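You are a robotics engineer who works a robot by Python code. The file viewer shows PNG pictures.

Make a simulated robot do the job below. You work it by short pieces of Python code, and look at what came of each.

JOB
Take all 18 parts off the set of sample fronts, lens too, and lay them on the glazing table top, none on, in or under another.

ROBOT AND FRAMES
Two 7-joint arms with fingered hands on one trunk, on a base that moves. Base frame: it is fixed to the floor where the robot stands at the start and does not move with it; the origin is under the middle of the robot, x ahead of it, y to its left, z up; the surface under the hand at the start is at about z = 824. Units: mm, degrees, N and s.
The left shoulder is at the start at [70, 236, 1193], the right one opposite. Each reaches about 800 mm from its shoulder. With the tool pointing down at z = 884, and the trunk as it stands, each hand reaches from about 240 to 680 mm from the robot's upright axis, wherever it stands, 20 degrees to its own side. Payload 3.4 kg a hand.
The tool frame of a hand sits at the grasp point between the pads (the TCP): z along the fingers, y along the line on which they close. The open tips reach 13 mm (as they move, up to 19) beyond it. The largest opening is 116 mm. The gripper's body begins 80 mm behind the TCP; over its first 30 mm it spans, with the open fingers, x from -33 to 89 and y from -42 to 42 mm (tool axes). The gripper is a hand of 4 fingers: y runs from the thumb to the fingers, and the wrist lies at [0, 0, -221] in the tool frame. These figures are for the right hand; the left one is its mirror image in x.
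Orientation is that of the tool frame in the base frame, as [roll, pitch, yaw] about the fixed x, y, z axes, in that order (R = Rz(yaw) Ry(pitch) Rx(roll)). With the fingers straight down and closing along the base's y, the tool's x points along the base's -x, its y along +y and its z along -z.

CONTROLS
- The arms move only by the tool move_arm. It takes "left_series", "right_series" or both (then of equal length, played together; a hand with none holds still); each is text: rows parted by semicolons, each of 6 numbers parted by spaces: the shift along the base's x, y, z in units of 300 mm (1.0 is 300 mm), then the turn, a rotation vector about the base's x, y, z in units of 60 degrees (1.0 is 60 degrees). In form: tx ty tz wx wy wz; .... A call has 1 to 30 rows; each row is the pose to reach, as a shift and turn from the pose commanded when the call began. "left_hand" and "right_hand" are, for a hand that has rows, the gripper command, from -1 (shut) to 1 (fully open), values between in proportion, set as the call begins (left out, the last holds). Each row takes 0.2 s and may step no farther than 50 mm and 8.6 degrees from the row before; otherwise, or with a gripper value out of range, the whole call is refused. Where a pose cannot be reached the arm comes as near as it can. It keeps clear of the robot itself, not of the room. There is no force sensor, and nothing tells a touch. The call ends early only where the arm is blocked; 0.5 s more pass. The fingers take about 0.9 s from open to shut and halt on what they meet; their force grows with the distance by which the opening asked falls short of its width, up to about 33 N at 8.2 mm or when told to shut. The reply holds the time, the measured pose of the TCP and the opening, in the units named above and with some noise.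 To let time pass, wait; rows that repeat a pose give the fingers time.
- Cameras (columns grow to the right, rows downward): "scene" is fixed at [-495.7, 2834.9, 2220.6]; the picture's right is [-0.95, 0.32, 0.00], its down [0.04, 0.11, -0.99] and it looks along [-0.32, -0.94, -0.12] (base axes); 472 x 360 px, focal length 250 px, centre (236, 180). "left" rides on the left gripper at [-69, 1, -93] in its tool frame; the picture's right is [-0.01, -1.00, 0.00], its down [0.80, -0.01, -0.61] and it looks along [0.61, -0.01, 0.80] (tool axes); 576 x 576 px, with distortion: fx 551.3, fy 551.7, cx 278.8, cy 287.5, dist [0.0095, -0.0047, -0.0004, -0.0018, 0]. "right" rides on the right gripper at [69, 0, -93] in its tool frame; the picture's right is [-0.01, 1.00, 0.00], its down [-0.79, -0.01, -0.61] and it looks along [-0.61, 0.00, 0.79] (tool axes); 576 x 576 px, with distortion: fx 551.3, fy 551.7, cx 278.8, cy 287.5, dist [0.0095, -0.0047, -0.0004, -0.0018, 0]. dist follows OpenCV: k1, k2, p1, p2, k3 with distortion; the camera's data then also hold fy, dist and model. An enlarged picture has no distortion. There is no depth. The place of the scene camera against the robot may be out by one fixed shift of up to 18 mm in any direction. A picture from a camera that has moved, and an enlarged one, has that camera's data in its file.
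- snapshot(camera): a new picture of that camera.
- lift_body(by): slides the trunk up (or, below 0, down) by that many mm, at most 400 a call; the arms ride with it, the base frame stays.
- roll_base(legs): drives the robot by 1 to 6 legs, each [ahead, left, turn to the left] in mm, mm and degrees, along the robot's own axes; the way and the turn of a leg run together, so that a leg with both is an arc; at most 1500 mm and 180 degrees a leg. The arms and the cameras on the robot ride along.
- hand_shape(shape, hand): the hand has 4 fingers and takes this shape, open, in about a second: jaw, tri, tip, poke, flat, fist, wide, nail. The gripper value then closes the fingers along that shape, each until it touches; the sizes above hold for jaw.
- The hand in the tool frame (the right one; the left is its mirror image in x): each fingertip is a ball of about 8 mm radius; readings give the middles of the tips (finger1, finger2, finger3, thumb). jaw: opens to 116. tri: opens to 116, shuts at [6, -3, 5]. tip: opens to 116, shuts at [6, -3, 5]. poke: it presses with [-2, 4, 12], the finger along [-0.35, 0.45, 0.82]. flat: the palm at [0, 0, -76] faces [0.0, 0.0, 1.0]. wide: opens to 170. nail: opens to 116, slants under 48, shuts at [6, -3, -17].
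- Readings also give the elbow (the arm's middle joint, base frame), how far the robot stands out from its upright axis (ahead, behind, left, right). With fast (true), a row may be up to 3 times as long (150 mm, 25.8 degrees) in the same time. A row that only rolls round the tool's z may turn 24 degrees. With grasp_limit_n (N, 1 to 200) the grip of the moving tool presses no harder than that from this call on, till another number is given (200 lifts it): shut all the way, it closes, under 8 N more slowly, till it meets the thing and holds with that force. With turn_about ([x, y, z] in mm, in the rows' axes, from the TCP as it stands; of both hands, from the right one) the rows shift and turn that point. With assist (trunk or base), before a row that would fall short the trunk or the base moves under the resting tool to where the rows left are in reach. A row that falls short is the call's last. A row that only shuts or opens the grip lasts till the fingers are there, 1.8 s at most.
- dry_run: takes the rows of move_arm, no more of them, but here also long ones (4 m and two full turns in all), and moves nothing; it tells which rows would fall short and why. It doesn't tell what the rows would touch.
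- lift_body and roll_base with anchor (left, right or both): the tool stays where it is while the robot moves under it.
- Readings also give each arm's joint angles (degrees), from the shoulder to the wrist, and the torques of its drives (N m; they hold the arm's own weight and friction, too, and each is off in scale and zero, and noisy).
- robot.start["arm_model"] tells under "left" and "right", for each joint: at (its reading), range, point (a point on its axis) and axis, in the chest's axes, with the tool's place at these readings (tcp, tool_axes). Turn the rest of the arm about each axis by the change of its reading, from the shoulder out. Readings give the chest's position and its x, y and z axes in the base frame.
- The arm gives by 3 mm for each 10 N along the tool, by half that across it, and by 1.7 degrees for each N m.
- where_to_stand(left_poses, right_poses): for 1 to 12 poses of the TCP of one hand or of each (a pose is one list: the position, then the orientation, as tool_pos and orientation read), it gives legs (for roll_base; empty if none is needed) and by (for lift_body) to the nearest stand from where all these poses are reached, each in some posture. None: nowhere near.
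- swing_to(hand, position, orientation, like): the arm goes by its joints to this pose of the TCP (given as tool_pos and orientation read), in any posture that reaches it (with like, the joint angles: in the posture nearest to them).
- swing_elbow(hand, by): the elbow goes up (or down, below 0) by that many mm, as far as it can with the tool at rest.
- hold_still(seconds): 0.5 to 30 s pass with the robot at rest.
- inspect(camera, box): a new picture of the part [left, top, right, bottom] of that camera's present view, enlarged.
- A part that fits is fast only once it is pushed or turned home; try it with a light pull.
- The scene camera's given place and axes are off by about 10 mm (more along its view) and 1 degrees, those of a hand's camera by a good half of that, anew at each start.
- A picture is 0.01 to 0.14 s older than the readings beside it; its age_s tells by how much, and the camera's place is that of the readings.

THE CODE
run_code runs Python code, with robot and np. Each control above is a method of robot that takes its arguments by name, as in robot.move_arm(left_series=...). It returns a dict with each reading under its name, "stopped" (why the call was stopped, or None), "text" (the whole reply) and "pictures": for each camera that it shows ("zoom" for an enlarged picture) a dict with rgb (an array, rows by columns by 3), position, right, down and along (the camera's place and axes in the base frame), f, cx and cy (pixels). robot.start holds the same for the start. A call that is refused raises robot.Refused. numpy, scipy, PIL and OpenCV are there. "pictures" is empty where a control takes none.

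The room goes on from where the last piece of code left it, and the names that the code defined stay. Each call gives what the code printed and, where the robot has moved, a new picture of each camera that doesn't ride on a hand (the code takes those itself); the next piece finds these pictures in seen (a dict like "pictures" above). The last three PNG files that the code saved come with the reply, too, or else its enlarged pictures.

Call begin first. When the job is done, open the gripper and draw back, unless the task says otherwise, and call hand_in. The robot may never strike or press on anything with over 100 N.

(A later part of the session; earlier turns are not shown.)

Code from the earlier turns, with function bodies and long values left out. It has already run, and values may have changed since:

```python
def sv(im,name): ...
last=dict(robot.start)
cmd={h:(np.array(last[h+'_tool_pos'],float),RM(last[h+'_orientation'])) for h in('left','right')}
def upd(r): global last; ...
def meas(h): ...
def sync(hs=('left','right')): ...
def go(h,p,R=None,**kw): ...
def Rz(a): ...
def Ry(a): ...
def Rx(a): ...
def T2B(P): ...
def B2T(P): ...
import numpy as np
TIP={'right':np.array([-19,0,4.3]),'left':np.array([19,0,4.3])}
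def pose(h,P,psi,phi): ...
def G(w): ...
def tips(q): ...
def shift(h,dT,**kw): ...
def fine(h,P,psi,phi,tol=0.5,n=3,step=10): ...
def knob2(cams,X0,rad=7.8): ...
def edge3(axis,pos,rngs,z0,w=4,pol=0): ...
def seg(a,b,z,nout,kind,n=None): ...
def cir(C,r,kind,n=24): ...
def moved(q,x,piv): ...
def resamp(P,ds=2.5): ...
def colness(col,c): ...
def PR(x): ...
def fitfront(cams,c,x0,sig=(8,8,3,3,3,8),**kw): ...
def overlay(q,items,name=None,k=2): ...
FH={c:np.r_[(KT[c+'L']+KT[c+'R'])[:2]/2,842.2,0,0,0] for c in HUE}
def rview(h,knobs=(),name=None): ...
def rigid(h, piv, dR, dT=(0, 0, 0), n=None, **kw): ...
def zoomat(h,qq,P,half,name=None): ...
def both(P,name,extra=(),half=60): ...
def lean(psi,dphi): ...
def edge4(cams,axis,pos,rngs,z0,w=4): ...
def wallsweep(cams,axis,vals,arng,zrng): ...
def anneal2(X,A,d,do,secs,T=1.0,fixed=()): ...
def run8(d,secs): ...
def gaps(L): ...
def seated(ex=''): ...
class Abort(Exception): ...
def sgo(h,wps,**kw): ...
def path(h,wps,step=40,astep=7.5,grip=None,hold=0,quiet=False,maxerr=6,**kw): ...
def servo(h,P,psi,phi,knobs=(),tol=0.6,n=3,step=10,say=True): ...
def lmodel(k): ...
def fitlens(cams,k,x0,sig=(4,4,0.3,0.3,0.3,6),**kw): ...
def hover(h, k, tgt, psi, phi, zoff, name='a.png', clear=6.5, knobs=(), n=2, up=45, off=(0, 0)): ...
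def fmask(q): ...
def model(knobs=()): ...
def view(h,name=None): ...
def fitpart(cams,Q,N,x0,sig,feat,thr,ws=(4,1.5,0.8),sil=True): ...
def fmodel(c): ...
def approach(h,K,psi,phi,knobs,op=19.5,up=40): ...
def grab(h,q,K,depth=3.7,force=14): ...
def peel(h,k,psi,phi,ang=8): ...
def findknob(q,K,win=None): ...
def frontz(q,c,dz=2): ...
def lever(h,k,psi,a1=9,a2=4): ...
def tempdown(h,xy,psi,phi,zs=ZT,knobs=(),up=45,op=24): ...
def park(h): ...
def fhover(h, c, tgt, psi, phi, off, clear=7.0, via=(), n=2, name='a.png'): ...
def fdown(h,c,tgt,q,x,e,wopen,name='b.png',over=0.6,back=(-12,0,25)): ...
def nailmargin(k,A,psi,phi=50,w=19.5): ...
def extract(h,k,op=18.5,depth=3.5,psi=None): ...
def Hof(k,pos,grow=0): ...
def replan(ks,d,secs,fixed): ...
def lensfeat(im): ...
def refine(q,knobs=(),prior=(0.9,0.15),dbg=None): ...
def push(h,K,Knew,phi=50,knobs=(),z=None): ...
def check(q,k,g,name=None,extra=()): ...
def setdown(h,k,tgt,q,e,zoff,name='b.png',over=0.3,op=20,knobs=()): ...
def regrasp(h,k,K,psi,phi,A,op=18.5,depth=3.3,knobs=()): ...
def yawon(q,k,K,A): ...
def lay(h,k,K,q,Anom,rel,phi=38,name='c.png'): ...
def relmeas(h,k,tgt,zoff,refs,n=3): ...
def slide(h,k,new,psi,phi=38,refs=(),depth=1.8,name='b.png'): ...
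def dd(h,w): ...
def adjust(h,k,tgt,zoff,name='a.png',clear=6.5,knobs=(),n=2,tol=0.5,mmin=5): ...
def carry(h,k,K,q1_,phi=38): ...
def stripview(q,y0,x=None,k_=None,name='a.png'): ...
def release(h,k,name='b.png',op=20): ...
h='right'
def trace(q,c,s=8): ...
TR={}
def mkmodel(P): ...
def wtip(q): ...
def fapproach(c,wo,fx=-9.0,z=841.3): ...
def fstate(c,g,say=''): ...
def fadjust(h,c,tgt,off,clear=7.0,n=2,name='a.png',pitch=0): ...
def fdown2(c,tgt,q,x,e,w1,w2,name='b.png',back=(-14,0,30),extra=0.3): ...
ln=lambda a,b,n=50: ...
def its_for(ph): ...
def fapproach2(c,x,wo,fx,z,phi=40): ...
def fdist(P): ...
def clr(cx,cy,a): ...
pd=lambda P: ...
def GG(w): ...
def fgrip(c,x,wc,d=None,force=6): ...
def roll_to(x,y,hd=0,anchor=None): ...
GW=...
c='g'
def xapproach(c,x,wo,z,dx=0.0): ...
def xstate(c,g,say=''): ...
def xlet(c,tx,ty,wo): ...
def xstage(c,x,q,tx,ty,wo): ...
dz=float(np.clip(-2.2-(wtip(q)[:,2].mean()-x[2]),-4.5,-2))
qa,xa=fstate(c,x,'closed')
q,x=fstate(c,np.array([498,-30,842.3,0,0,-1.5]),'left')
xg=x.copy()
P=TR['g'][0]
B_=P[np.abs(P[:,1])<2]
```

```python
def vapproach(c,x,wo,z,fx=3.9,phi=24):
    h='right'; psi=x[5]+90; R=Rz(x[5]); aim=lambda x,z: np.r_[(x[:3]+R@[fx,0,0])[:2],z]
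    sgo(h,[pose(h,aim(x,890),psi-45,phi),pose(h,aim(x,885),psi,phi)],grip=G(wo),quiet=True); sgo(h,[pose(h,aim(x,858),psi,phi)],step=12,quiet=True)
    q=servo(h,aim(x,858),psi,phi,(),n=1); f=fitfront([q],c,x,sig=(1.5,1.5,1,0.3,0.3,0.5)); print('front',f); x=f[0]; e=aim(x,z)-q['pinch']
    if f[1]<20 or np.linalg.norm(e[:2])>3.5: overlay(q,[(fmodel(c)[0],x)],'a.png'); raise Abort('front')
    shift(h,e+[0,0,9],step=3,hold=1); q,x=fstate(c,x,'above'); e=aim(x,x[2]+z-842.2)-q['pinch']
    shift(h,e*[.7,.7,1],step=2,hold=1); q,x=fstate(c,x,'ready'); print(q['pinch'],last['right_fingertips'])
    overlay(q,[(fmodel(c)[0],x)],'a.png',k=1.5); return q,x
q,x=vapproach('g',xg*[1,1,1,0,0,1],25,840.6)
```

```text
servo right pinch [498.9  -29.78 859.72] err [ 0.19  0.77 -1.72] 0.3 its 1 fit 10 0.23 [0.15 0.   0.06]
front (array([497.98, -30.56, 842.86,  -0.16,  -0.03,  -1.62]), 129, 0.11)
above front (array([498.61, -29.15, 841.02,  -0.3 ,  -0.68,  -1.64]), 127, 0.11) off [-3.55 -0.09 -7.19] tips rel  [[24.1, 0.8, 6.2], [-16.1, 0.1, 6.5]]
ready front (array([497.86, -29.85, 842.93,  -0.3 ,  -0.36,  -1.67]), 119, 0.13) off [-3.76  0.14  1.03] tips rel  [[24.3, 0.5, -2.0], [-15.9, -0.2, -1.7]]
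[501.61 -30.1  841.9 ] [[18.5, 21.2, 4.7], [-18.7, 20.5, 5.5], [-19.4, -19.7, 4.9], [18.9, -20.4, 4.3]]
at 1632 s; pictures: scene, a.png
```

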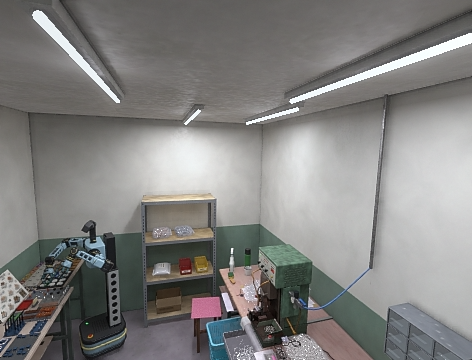

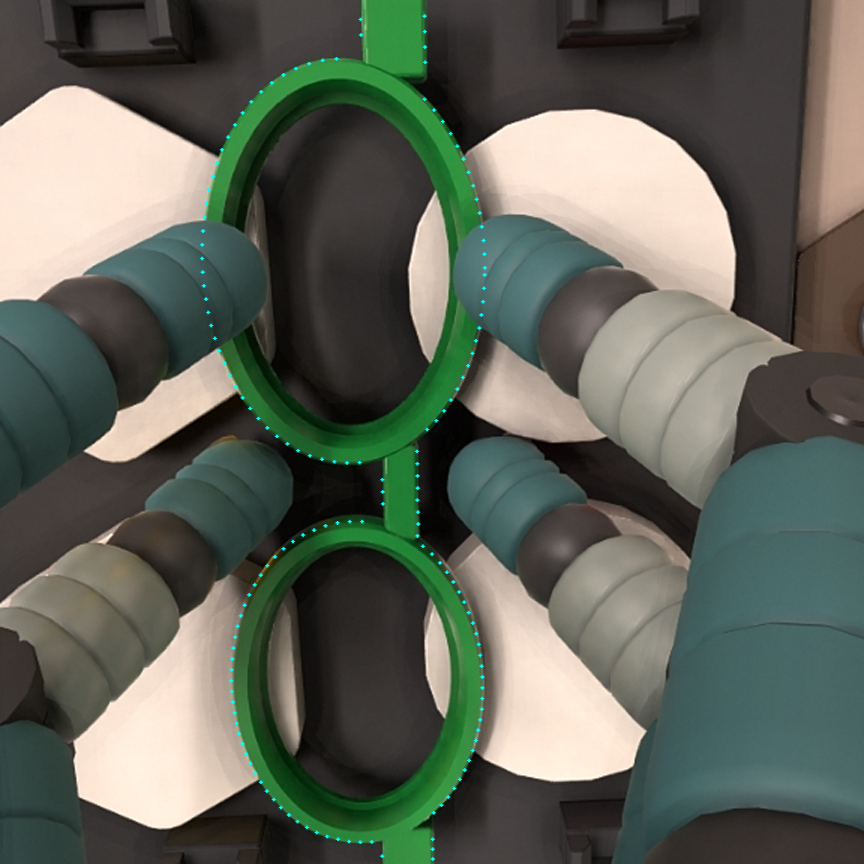

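```python
go(h,cmd[h][0],grip=G(4),grasp_limit_n=5,hold=1,quiet=True); qa,xa=fstate(c,x,'closed'); print(last['right_fingertips'])
shift(h,[0,0,5],step=1.5,hold=1); q,x=fstate(c,xa+[0,0,4,0,0,0],'up5')
upd(robot.hold_still(seconds=2)); q,x=fstate(c,x,'later'); print(last['right_fingertips'])
sv(np.hstack([overlay(qa,[(fmodel(c)[0],xa)],k=1.5),overlay(q,[(fmodel(c)[0],x)],k=1.5)]),'a.png')
```

```text
closed front (array([496.09, -29.48, 843.59,   0.21,  -1.26,  -3.06]), 86, 0.09) off [-5.59  0.23  1.68] tips rel  [[18.1, 0.3, -2.1], [-5.3, -1.1, -2.1]]
[[18.6, 3.3, 1.9], [-18.9, 12.5, 4.8], [-19.8, -10.9, 4.4], [17.6, -10.3, 2.8]]
up5 front (array([495.79, -28.99, 846.52,   3.84,  -1.08,  -5.55]), 86, 0.07) off [-6.13  0.22  1.44] tips rel  [[17.1, 0.7, -0.2], [-4.7, -1.6, -1.8]]
later front (array([495.52, -28.8 , 846.55,   3.72,  -2.14,  -6.22]), 82, 0.08) off [-6.42  0.25  1.44] tips rel  [[17.4, 0.8, -0.3], [-2.9, -1.7, -2.0]]
[[18.6, 3.3, 1.9], [-18.3, 11.0, 3.3], [-19.9, -9.4, 4.5], [17.6, -10.3, 2.8]]
at 1639 s; pictures: scene, a.png
```

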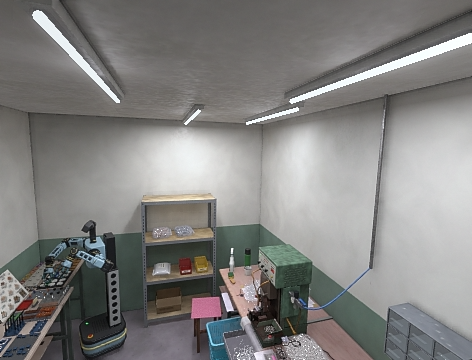

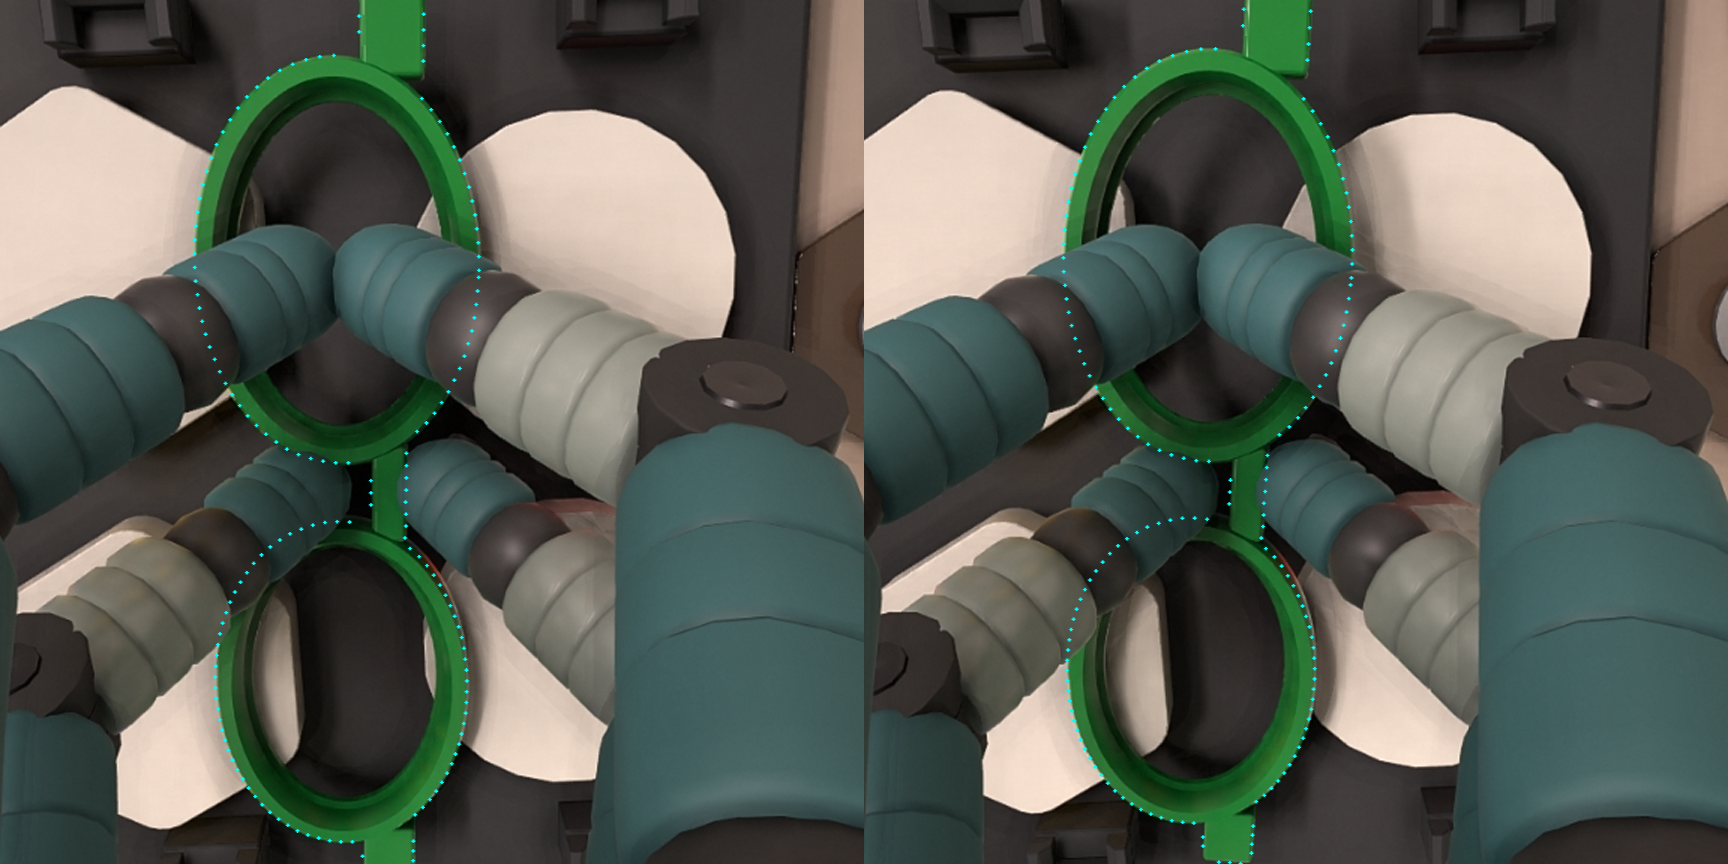

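```python
shift(h,[0.5,0,-4.5],step=2.5); go(h,cmd[h][0],grip=G(14),hold=1,quiet=True); qa,xa=fstate(c,x+[0,0,-4,-3.5,2,2],'open14')
go(h,cmd[h][0],grip=G(22),hold=1,quiet=True); q,x=fstate(c,xa,'open22')
sv(np.hstack([overlay(qa,[(fmodel(c)[0],xa)],k=1.5),overlay(q,[(fmodel(c)[0],x)],k=1.5)]),'a.png')
```

```text
open14 front (array([491.48, -28.5 , 842.92,  -0.43,  -0.91,  -2.95]), 86, 0.09) off [-10.     1.03   0.9 ] tips rel  [[24.4, -0.5, -1.5], [-5.7, -1.7, -1.9]]
open22 front (array([487.77, -28.21, 842.72,   0.05,   0.56,  -0.35]), 51, 0.12) off [-13.59   1.72   0.84] tips rel  [[32.7, -2.0, -1.3], [-6.2, -1.5, -1.3]]
at 1644 s; pictures: scene, a.png
```

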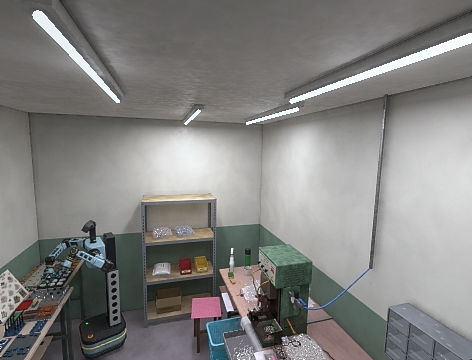

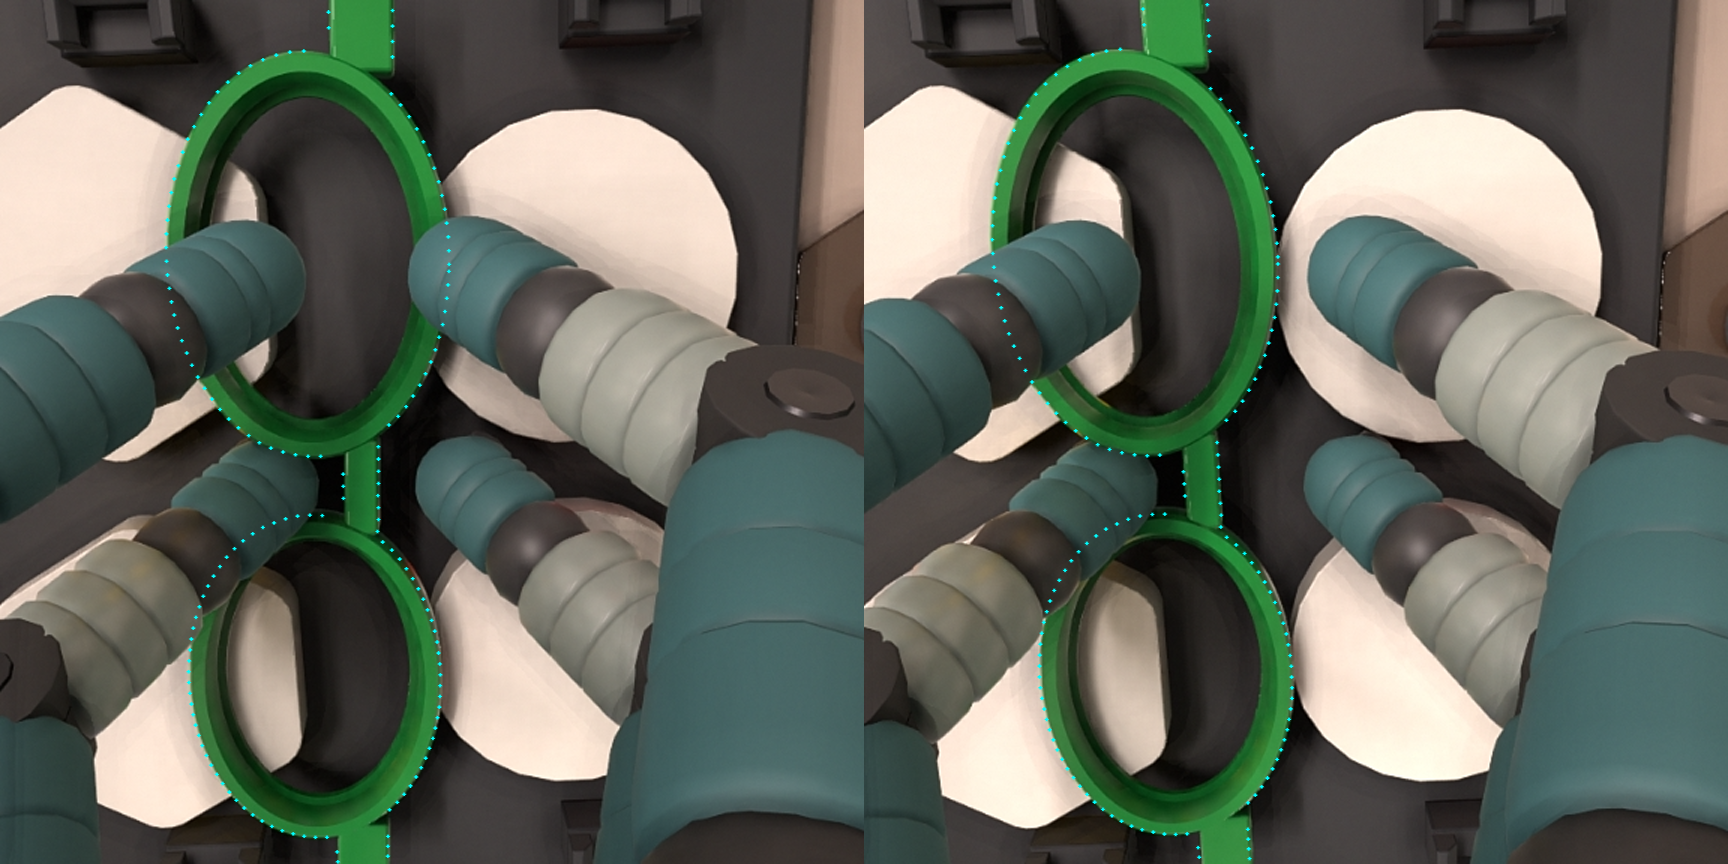

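```python
shift(h,[10,0,0],step=2,hold=1); q,x=fstate(c,x+[10,0,0,0,0,0],'back')
upd(robot.hold_still(seconds=5)); qa,xa=fstate(c,x,'waited')
shift(h,[-3,0,0],step=1.5,hold=1); q,x=fstate(c,xa-[1.5,0,0,0,0,0],'pulled')
sv(np.hstack([overlay(qa,[(fmodel(c)[0],xa)],k=1.5),overlay(q,[(fmodel(c)[0],x)],k=1.5)]),'a.png')
```

```text
back front (array([496.01, -28.65, 844.77,   0.67,   1.28,   0.48]), 5, 0.09) off [-11.46   2.97   2.79] tips rel  [[29.4, -3.8, -3.1], [-11.7, -2.1, -3.2]]
waited front (array([493.89, -28.77, 845.5 ,   0.6 ,   1.68,   0.81]), 9, 0.21) off [-14.04   2.39   3.3 ] tips rel  [[33.1, -3.3, -4.2], [-4.9, -0.3, -3.8]]
pulled front (array([487.69, -28.79, 843.82,   1.73,   6.35,  -0.03]), 87, 0.06) off [-19.32   2.7    0.63] tips rel  [[38.8, -2.7, -0.8], [1.1, -2.7, -0.0]]
at 1653 s; pictures: scene, a.png
```

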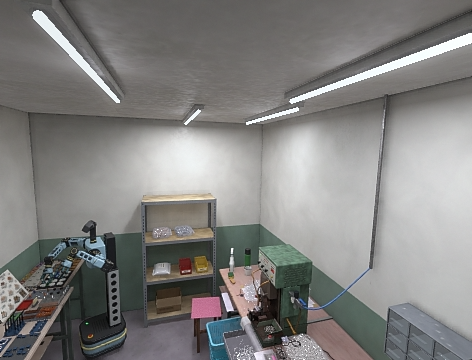

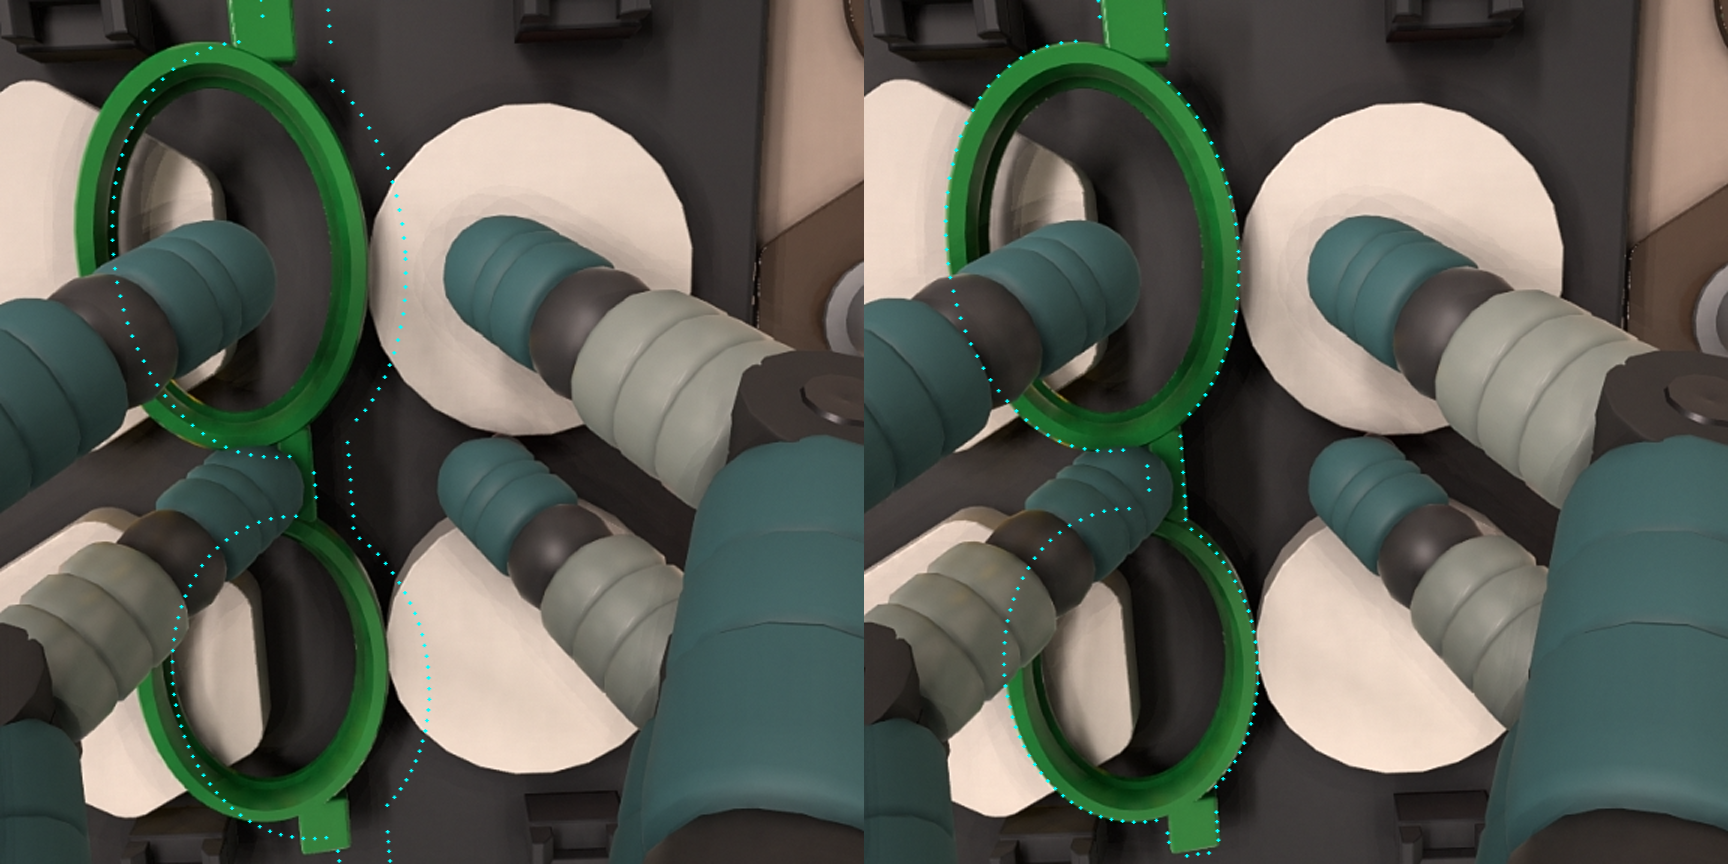

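```python
print(last['right_joint torques'],B2T(meas(h)[0])-B2T(cmd[h][0]))
shift(h,[-8,0,0],step=1.5,hold=1); q,x=fstate(c,x-[4,0,0,0,3,0],'back8')
if True:
    best=max([fitfront([q],c,np.array([xx,-28.6,842.8,0,p_,0]),sig=(2,2,3,2,4,2)) for xx in(478,481,484,487) for p_ in(0,6)],key=lambda f:f[1]); x=best[0]; print(best,np.round(wtip(q)-x[:3],1).tolist())
overlay(q,[(fmodel(c)[0],x)],'a.png',k=1.5);
```

```text
[14.11, 0.9, 8.97, -0.9, -1.4, -1.21, -0.19] [-0.42 -2.68  3.01]
back8 front (array([481.9 , -28.37, 841.98,   0.39,   4.29,   4.55]), 90, 0.07) off [-20.25   4.49   0.73] tips rel  [[39.7, -6.0, -1.4], [2.1, -1.8, -0.9]]
(array([481.98, -28.32, 841.7 ,   0.22,   6.01,   4.68]), 100, 0.08) [[40.0, -2.8, -1.1], [2.2, -1.7, -0.6]]
at 1656 s; pictures: scene, a.png
```

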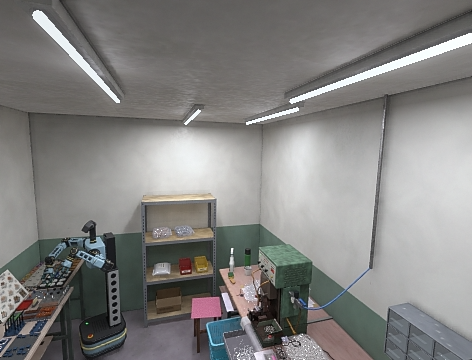

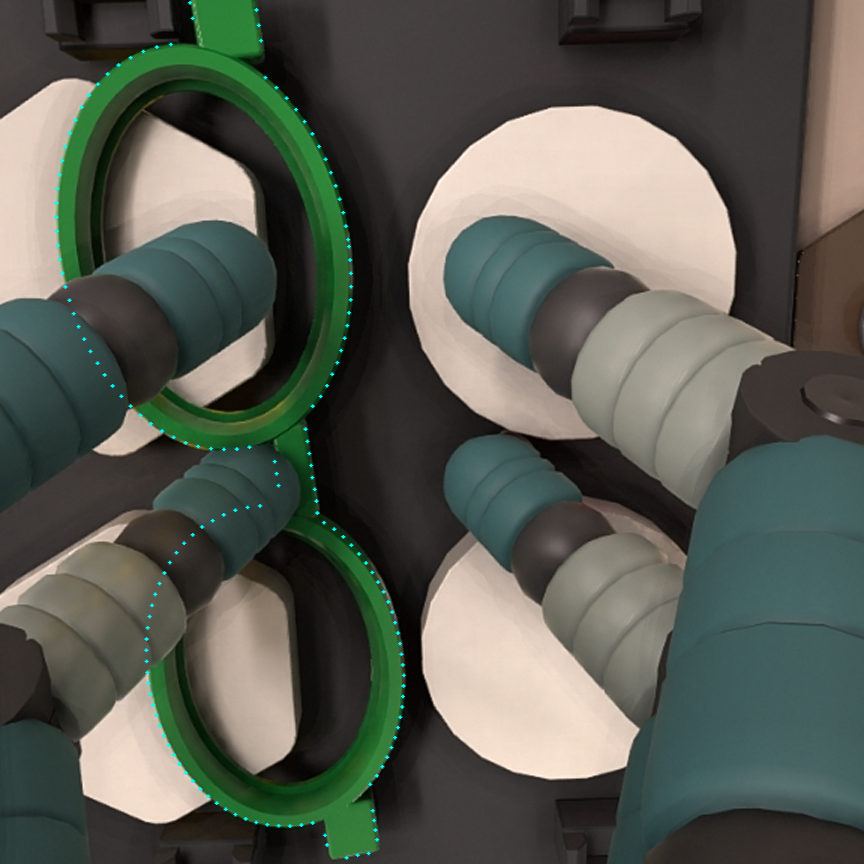

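```python
def gfit(c,g,say=''):
    q=rview('right'); cands=[fitfront([q],c,np.array(g,float)+d,sig=(2,2,3,3,5,3),ws=(5,3.2,1.5,0.8)) for d in([0,0,0,0,0,0],[0,0,0,4,0,0],[0,0,0,-4,0,0],[0,0,0,0,5,0],[0,0,0,0,-5,0],[0,0,-3,0,0,0])]
    f=max(cands,key=lambda f:f[1]*(0.35-f[2])); x=f[0]; print(say,f,'tips rel',np.round((wtip(q)-x[:3])@PR(x),1).tolist(),'pinch',q['pinch'],q['fit'][:2]); return q,x
shift(h,[0,0,6],step=1.5,hold=1); q,x=gfit(c,x+[0,0,5,0,0,0],'up6'); overlay(q,[(fmodel(c)[0],x)],'a.png',k=1.5);
```

```text
up6 (array([481.3 , -26.89, 846.52,   5.39,   9.64,   6.39]), 110, 0.07) tips rel [[38.3, -6.5, 6.9], [1.1, -2.1, 0.8]] pinch [501.15 -29.71 846.94] (9, 0.16938754077373558)
at 1658 s; pictures: scene, a.png
```

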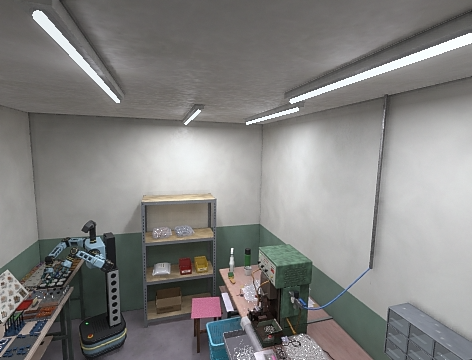

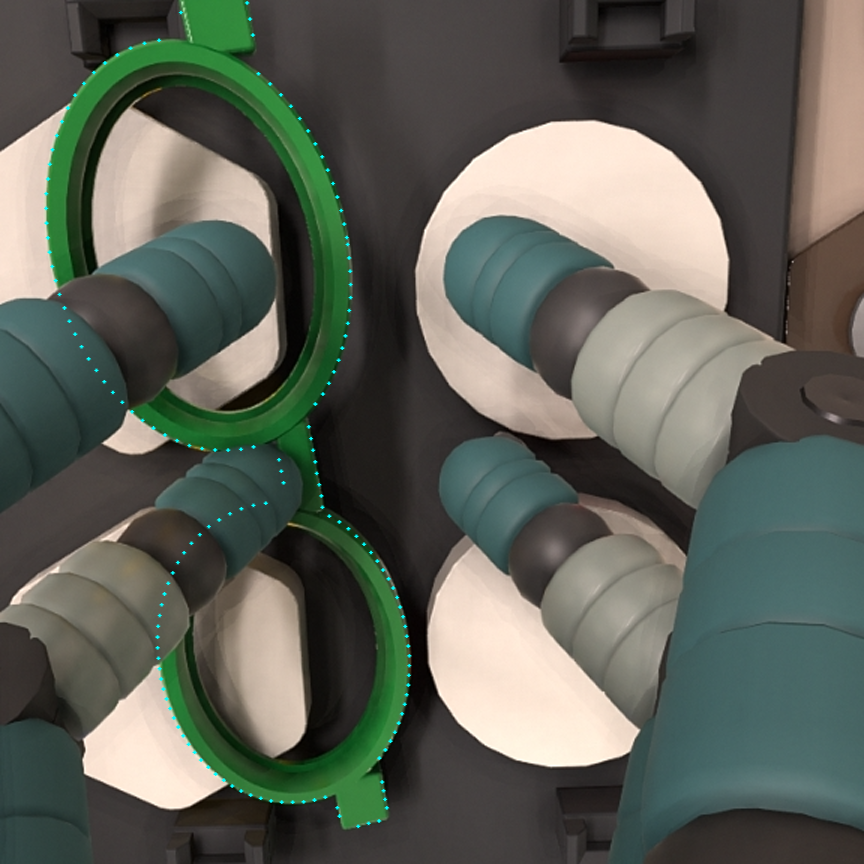

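```python
def nearball(q):
    T_=np.array([v for v in q['tips'] if v[0]*TIP['right'][0]>0]); W_=q['tT']+T_@q['RT'].T; return T_[np.argmin(W_[:,0])]
piv=nearball(q); print(piv)
rigid(h,piv,Rz(-6)@Ry(-9)@Rx(-8),[2,0,3],n=6,hold=1); q,x=gfit(c,np.r_[x[:3]+[2,0,3],-1,1,0.4],'levelled'); print(np.round(q['tT']+np.array(q['tips'])@q['RT'].T,1).tolist())
overlay(q,[(fmodel(c)[0],x)],'a.png',k=1.5);
```

```text
[-18.7 -18.4   4.5]
levelled (array([483.22, -26.1 , 849.42,   3.58,  -9.54,   2.27]), 68, 0.1) tips rel [[39.0, -8.3, 1.9], [1.6, -2.0, 2.3]] pinch [502.5  -30.9  854.76] (10, 0.15634673513197958)
[[523.2, 3.1, 867.4], [521.8, -33.0, 857.2], [484.5, -28.1, 851.8], [486.7, 7.2, 861.7]]
at 1661 s; pictures: scene, a.png
```

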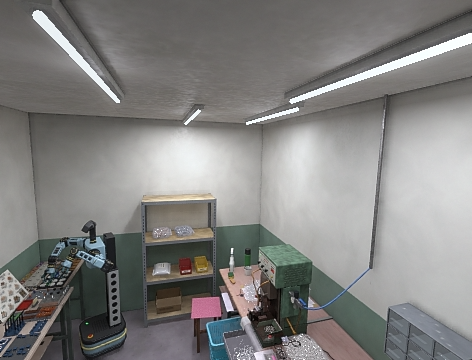

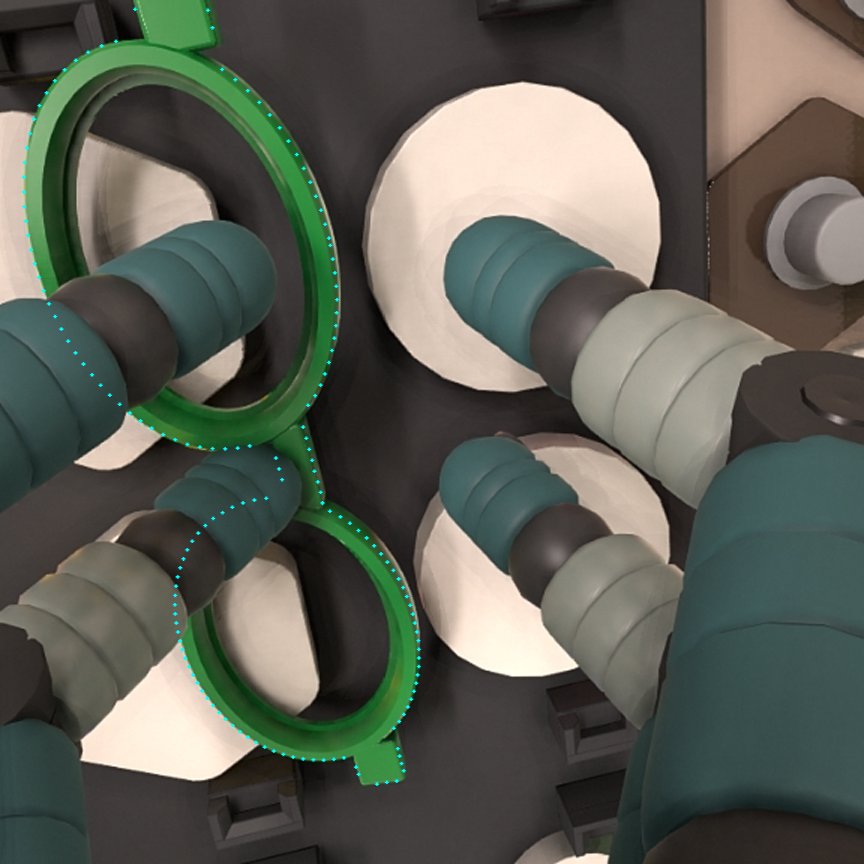

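```python
def mfit(q,c,g,rolls=(0,4,8,12),pitches=(-12,-6,0,6,12),dzs=(-2,1)):
    out=[]
    for r_ in rolls:
        for p_ in pitches:
            for dz in dzs:
                f=fitfront([q],c,np.r_[g[0],g[1],g[2]+dz,r_,p_,g[5]],sig=(3,3,4,6,8,4),ws=(5,3.2,1.5,0.8)); out.append(f)
    out.sort(key=lambda f:-f[1]*(0.35-f[2])); return out
o_=mfit(q,c,x)
for f in o_[:6]: print(f)
x=o_[0][0]; overlay(q,[(fmodel(c)[0],x)],'a.png',k=1.5);
```

```text
(array([483.15, -26.13, 849.54,   3.72, -10.33,   2.15]), 68, 0.09)
(array([483.15, -26.12, 849.58,   3.75, -10.39,   2.14]), 68, 0.09)
(array([483.17, -26.12, 849.52,   3.7 , -10.17,   2.18]), 68, 0.09)
(array([483.17, -26.12, 849.55,   3.73, -10.22,   2.16]), 68, 0.09)
(array([483.18, -26.11, 849.53,   3.7 , -10.05,   2.18]), 68, 0.09)
(array([483.15, -26.13, 849.55,   3.74, -10.36,   2.15]), 68, 0.09)
at 1661 s; pictures: a.png
```

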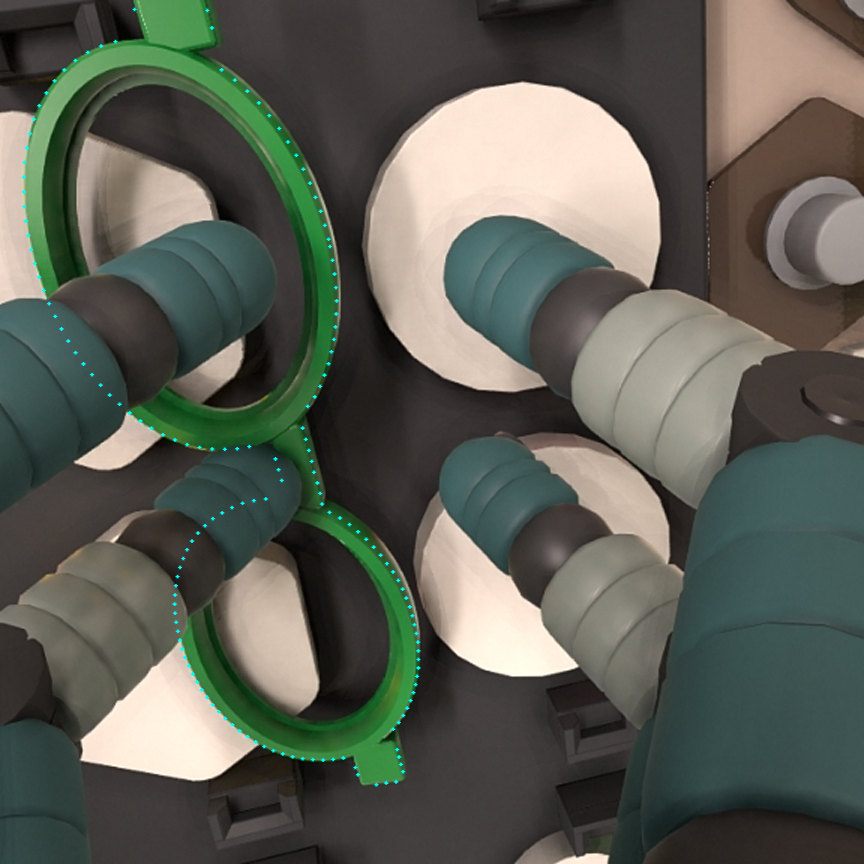

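```python
shift(h,[14,-2.5,0],step=2.5,hold=1); q=rview(h); o_=mfit(q,c,x+[14,-2.5,0,0,0,0],rolls=(0,4,8),pitches=(-12,-6,0,6),dzs=(-6,-2,1)); x=o_[0][0]
print(o_[:2],np.round((wtip(q)-x[:3])@PR(x),1).tolist()); overlay(q,[(fmodel(c)[0],x)],'a.png',k=1.5);
```

```text
[(array([497.51, -28.7 , 841.91,  -0.37,  -0.27,  -0.34]), 109, 0.1), (array([497.51, -28.7 , 841.92,  -0.36,  -0.29,  -0.34]), 109, 0.1)] [[39.0, -7.2, 13.0], [1.0, -2.3, 7.7]]
at 1664 s; pictures: scene, a.png
```

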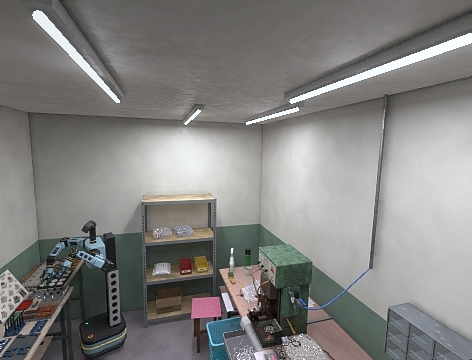

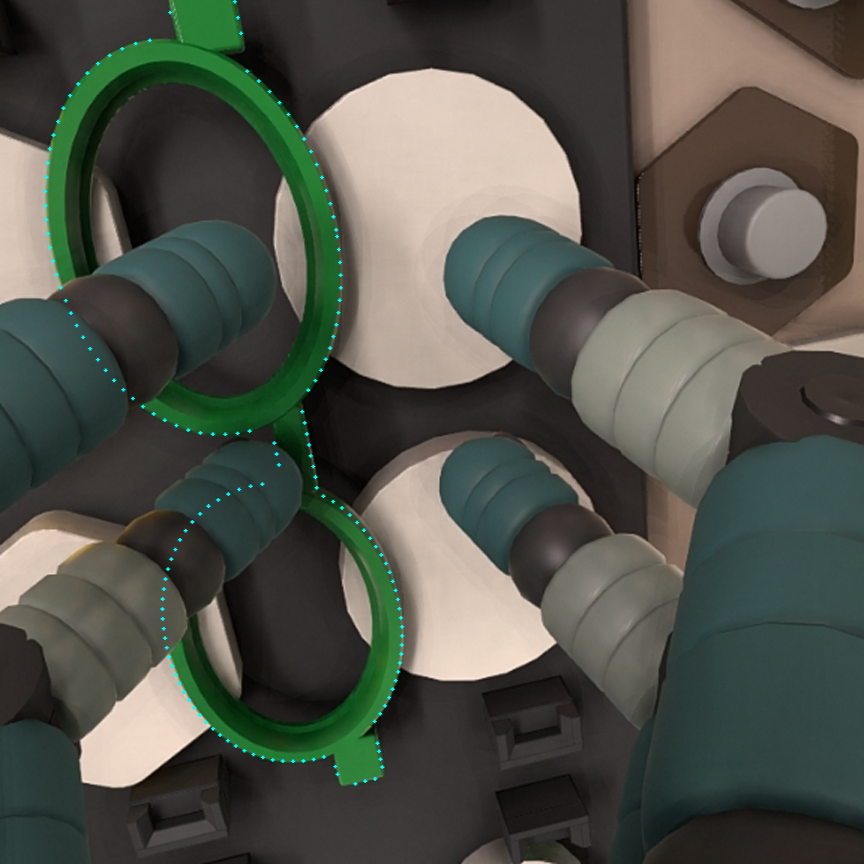

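```python
shift(h,[0,0,12],step=4); shift(h,[0,0,25],step=12); xg=x*[1,1,1,0,0,1]; PH3=32
sgo(h,[pose(h,[495,-35,900],45,25),pose(h,[490,-30,900],0,PH3)],quiet=True); r=upd(robot.hand_shape(shape='wide',hand='right')); sync()
print(dd(h,[pose(h,[493,-29,850],0,PH3),pose(h,[510,-120,852],0,PH3),pose(h,[526,-202,852],0,PH3),pose(h,[526,-202,839],0,PH3)]))
q,x=fapproach2('g',xg,138,-3.6,839.8,phi=PH3)
go(h,cmd[h][0],grip=GW(130),hold=1,quiet=True); q,x=fstate(c,x,'near'); overlay(q,[(fmodel(c)[0],x)],'a.png',k=1.5); print(q['fit'][:2])
```

```text
every row is in reach
servo right pinch [494.26 -28.59 858.91] err [-0.35 -0.09 -0.91] 0.33 its 2 fit 31 0.05 [ 0.16 -0.    0.06]
front (array([497.86, -28.73, 842.44,   0.1 ,  -0.12,  -0.23]), 136, 0.1)
ready front (array([498.43, -29.12, 842.87,  -0.08,  -1.  ,  -0.21]), 116, 0.09) off [ 3.96 -0.6   3.75] tips rel  [[-6.9, -76.4, 1.6], [-6.7, 77.2, 1.8]]
pinch [494.48 -28.5  839.12] (0, 0) tips [[ 491.21 -105.48  844.48]
 [ 492.01   48.12  844.68]]
near front (array([498.95, -27.98, 842.8 ,  -0.14,  -0.96,   0.08]), 117, 0.07) off [4.46 0.51 3.68] tips rel  [[-6.9, -74.0, 0.2], [-4.6, 73.2, -1.0]]
(0, 0)
at 1680 s; pictures: scene, a.png
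```

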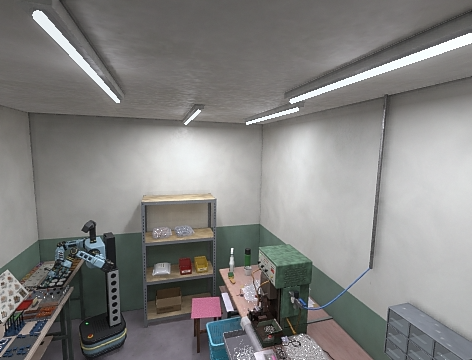

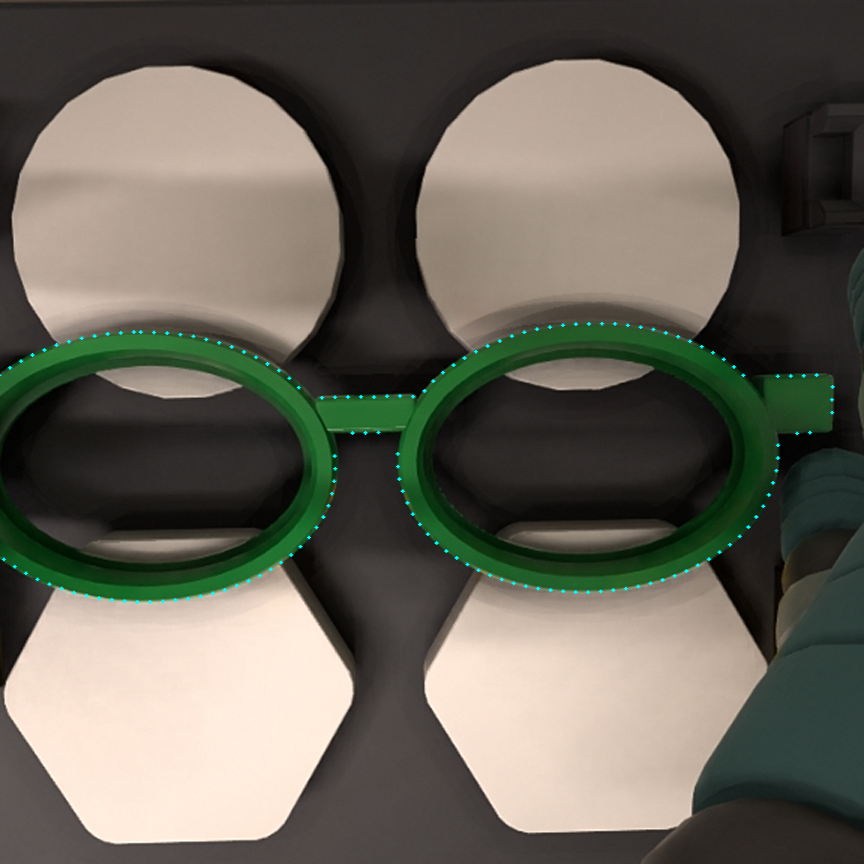

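```python
shift(h,[0,0,1.3],step=1.5); t0=last['time_s']
go(h,cmd[h][0],grip=GW(120),grasp_limit_n=3.5,quiet=True); qa,xa=fstate(c,x+[2,0,0,0,0,0],'closed')
if (wtip(qa)-xa[:3])[:,0].mean()>-9.5:
    d=np.array([534.5-xa[0]-1.2,-201.9-xa[1],0]); p0,R0=cmd[h]
    path(h,[(p0+T2B([0,0,7]),R0),(p0+T2B([0,0,16]),R0),(p0+T2B(d*0.08+[0,0,17]),R0),(p0+T2B(d*0.92+[0,0,17]),R0),(p0+T2B(d+[0,0,15]),R0),(p0+T2B(d+[0,0,10]),R0)],step=32,quiet=True)
    q=rview(h); o_=mfit(q,c,np.r_[q['pinch']+(xa[:3]-qa['pinch'])+[1.5,0,-1],0,0,xa[5]],rolls=(0,),pitches=(0,6,12),dzs=(0,)); x=o_[0][0]
    print(last['time_s']-t0,o_[0],np.round((wtip(q)-x[:3])@PR(x),1).tolist(),q['fit'][:2]); overlay(q,[(fmodel(c)[0],x)],'a.png',k=1.5)
```

```text
closed front (array([502.06, -27.43, 841.9 ,   0.01,  -0.44,  -0.88]), 129, 0.06) off [8.2  0.26 2.88] tips rel  [[-9.1, -69.6, -1.4], [-9.5, 68.1, -2.1]]
4.900000000000091 (array([ 534.08, -203.27,  852.01,    0.11,    6.07,   -0.4 ]), 130, 0.05) [[-9.6, -68.0, -1.8], [-8.7, 67.5, -3.0]] (69, 0.1249666424386372)
at 1685 s; pictures: scene, a.png
```

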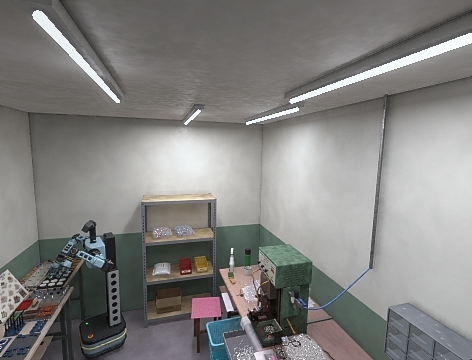

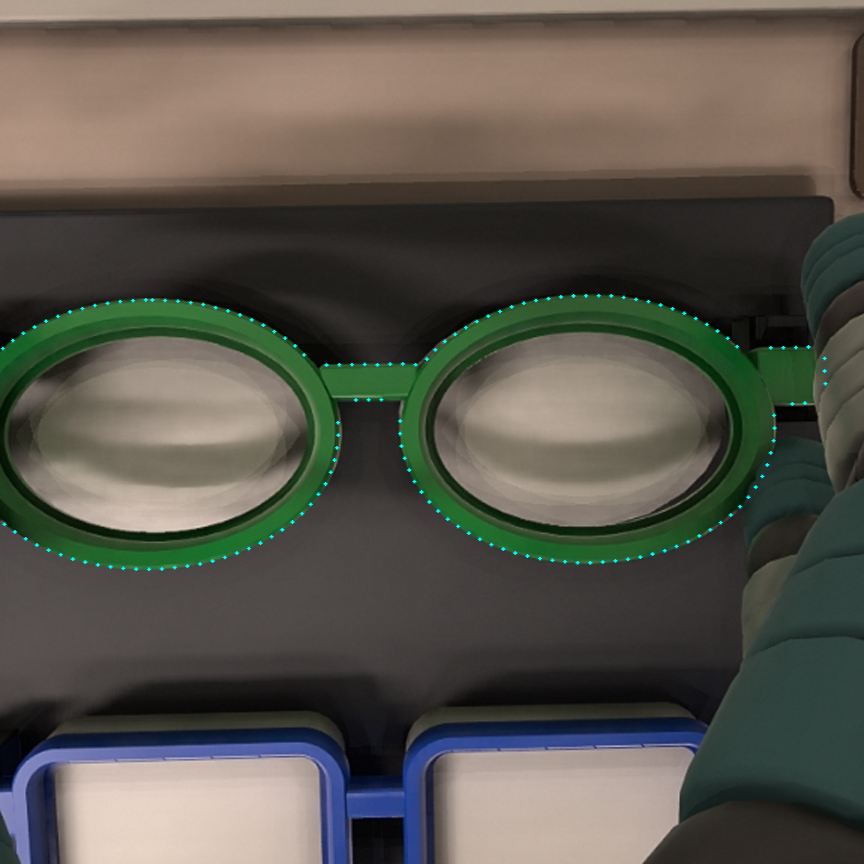

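```python
shift(h,[0.5,1.2,-2],step=2); shift(h,[0,0,-7],step=2.4); go(h,cmd[h][0],grip=GW(136),hold=1,quiet=True); shift(h,[0,0,12],step=3); shift(h,[0,0,35],step=12)
q,x=fstate(c,FH['g']+[0,-0.5,0,0,0,0],'left'); xg=x.copy(); overlay(q,[(fmodel(c)[0],x)],'a.png',k=1.5);
```

```text
left front (array([ 531.05, -202.52,  841.99,   -0.03,    0.18,   -0.03]), 160, 0.03) off [  6.82   0.74 -44.71] tips rel  [[-10.6, -76.7, 49.6], [-9.2, 75.0, 49.1]]
at 1691 s; pictures: scene, a.png
```

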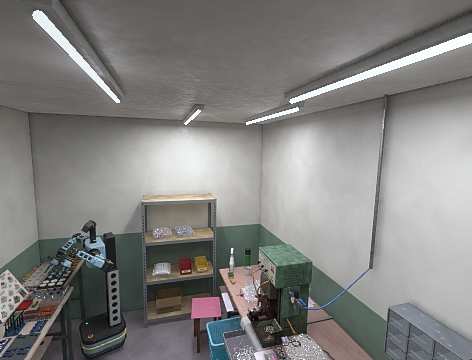

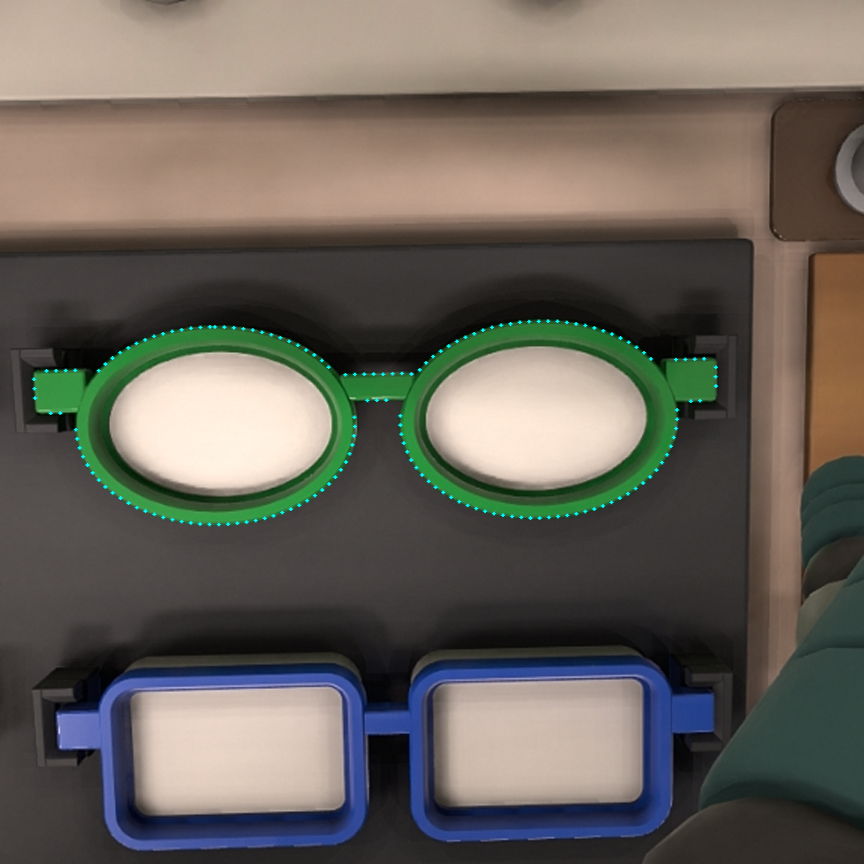

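```python
sgo(h,[pose(h,[545,-205,905],10,25)],quiet=True); r=upd(robot.hand_shape(shape='jaw',hand='right')); sync()
q,x=xapproach('g',np.array([534.5,-202.3,842.2,0,0,0]),47,842.6,dx=0.3)
print(dd(h,[pose(h,[534.5,-221,868],90,0),pose(h,[600,-350,872],45,0),pose(h,[637,-480,868],0,0),pose(h,[637,-570,860],0,0),pose(h,[637,-570,829],0,0)]))
```

```text
servo right pinch [ 535.   -221.84  858.12] err [-0.2   0.54 -0.12] 0.24 its 1 fit 42 0.13 [1.74 0.9  0.21]
front (array([ 534.14, -202.51,  842.15,   -0.18,    0.01,   -0.11]), 115, 0.06)
(array([ 533.25, -202.77,  841.96,   -0.24,    0.01,   -0.1 ]), 119, 0.06) tips [[30.2, 20.0, -0.1], [32.1, -18.0, 0.6], [-31.0, -18.6, -0.5], [-33.1, 19.6, 0.6]] (26, 0.11533931107846489)
every row is in reach
at 1701 s; pictures: scene, a.png
```

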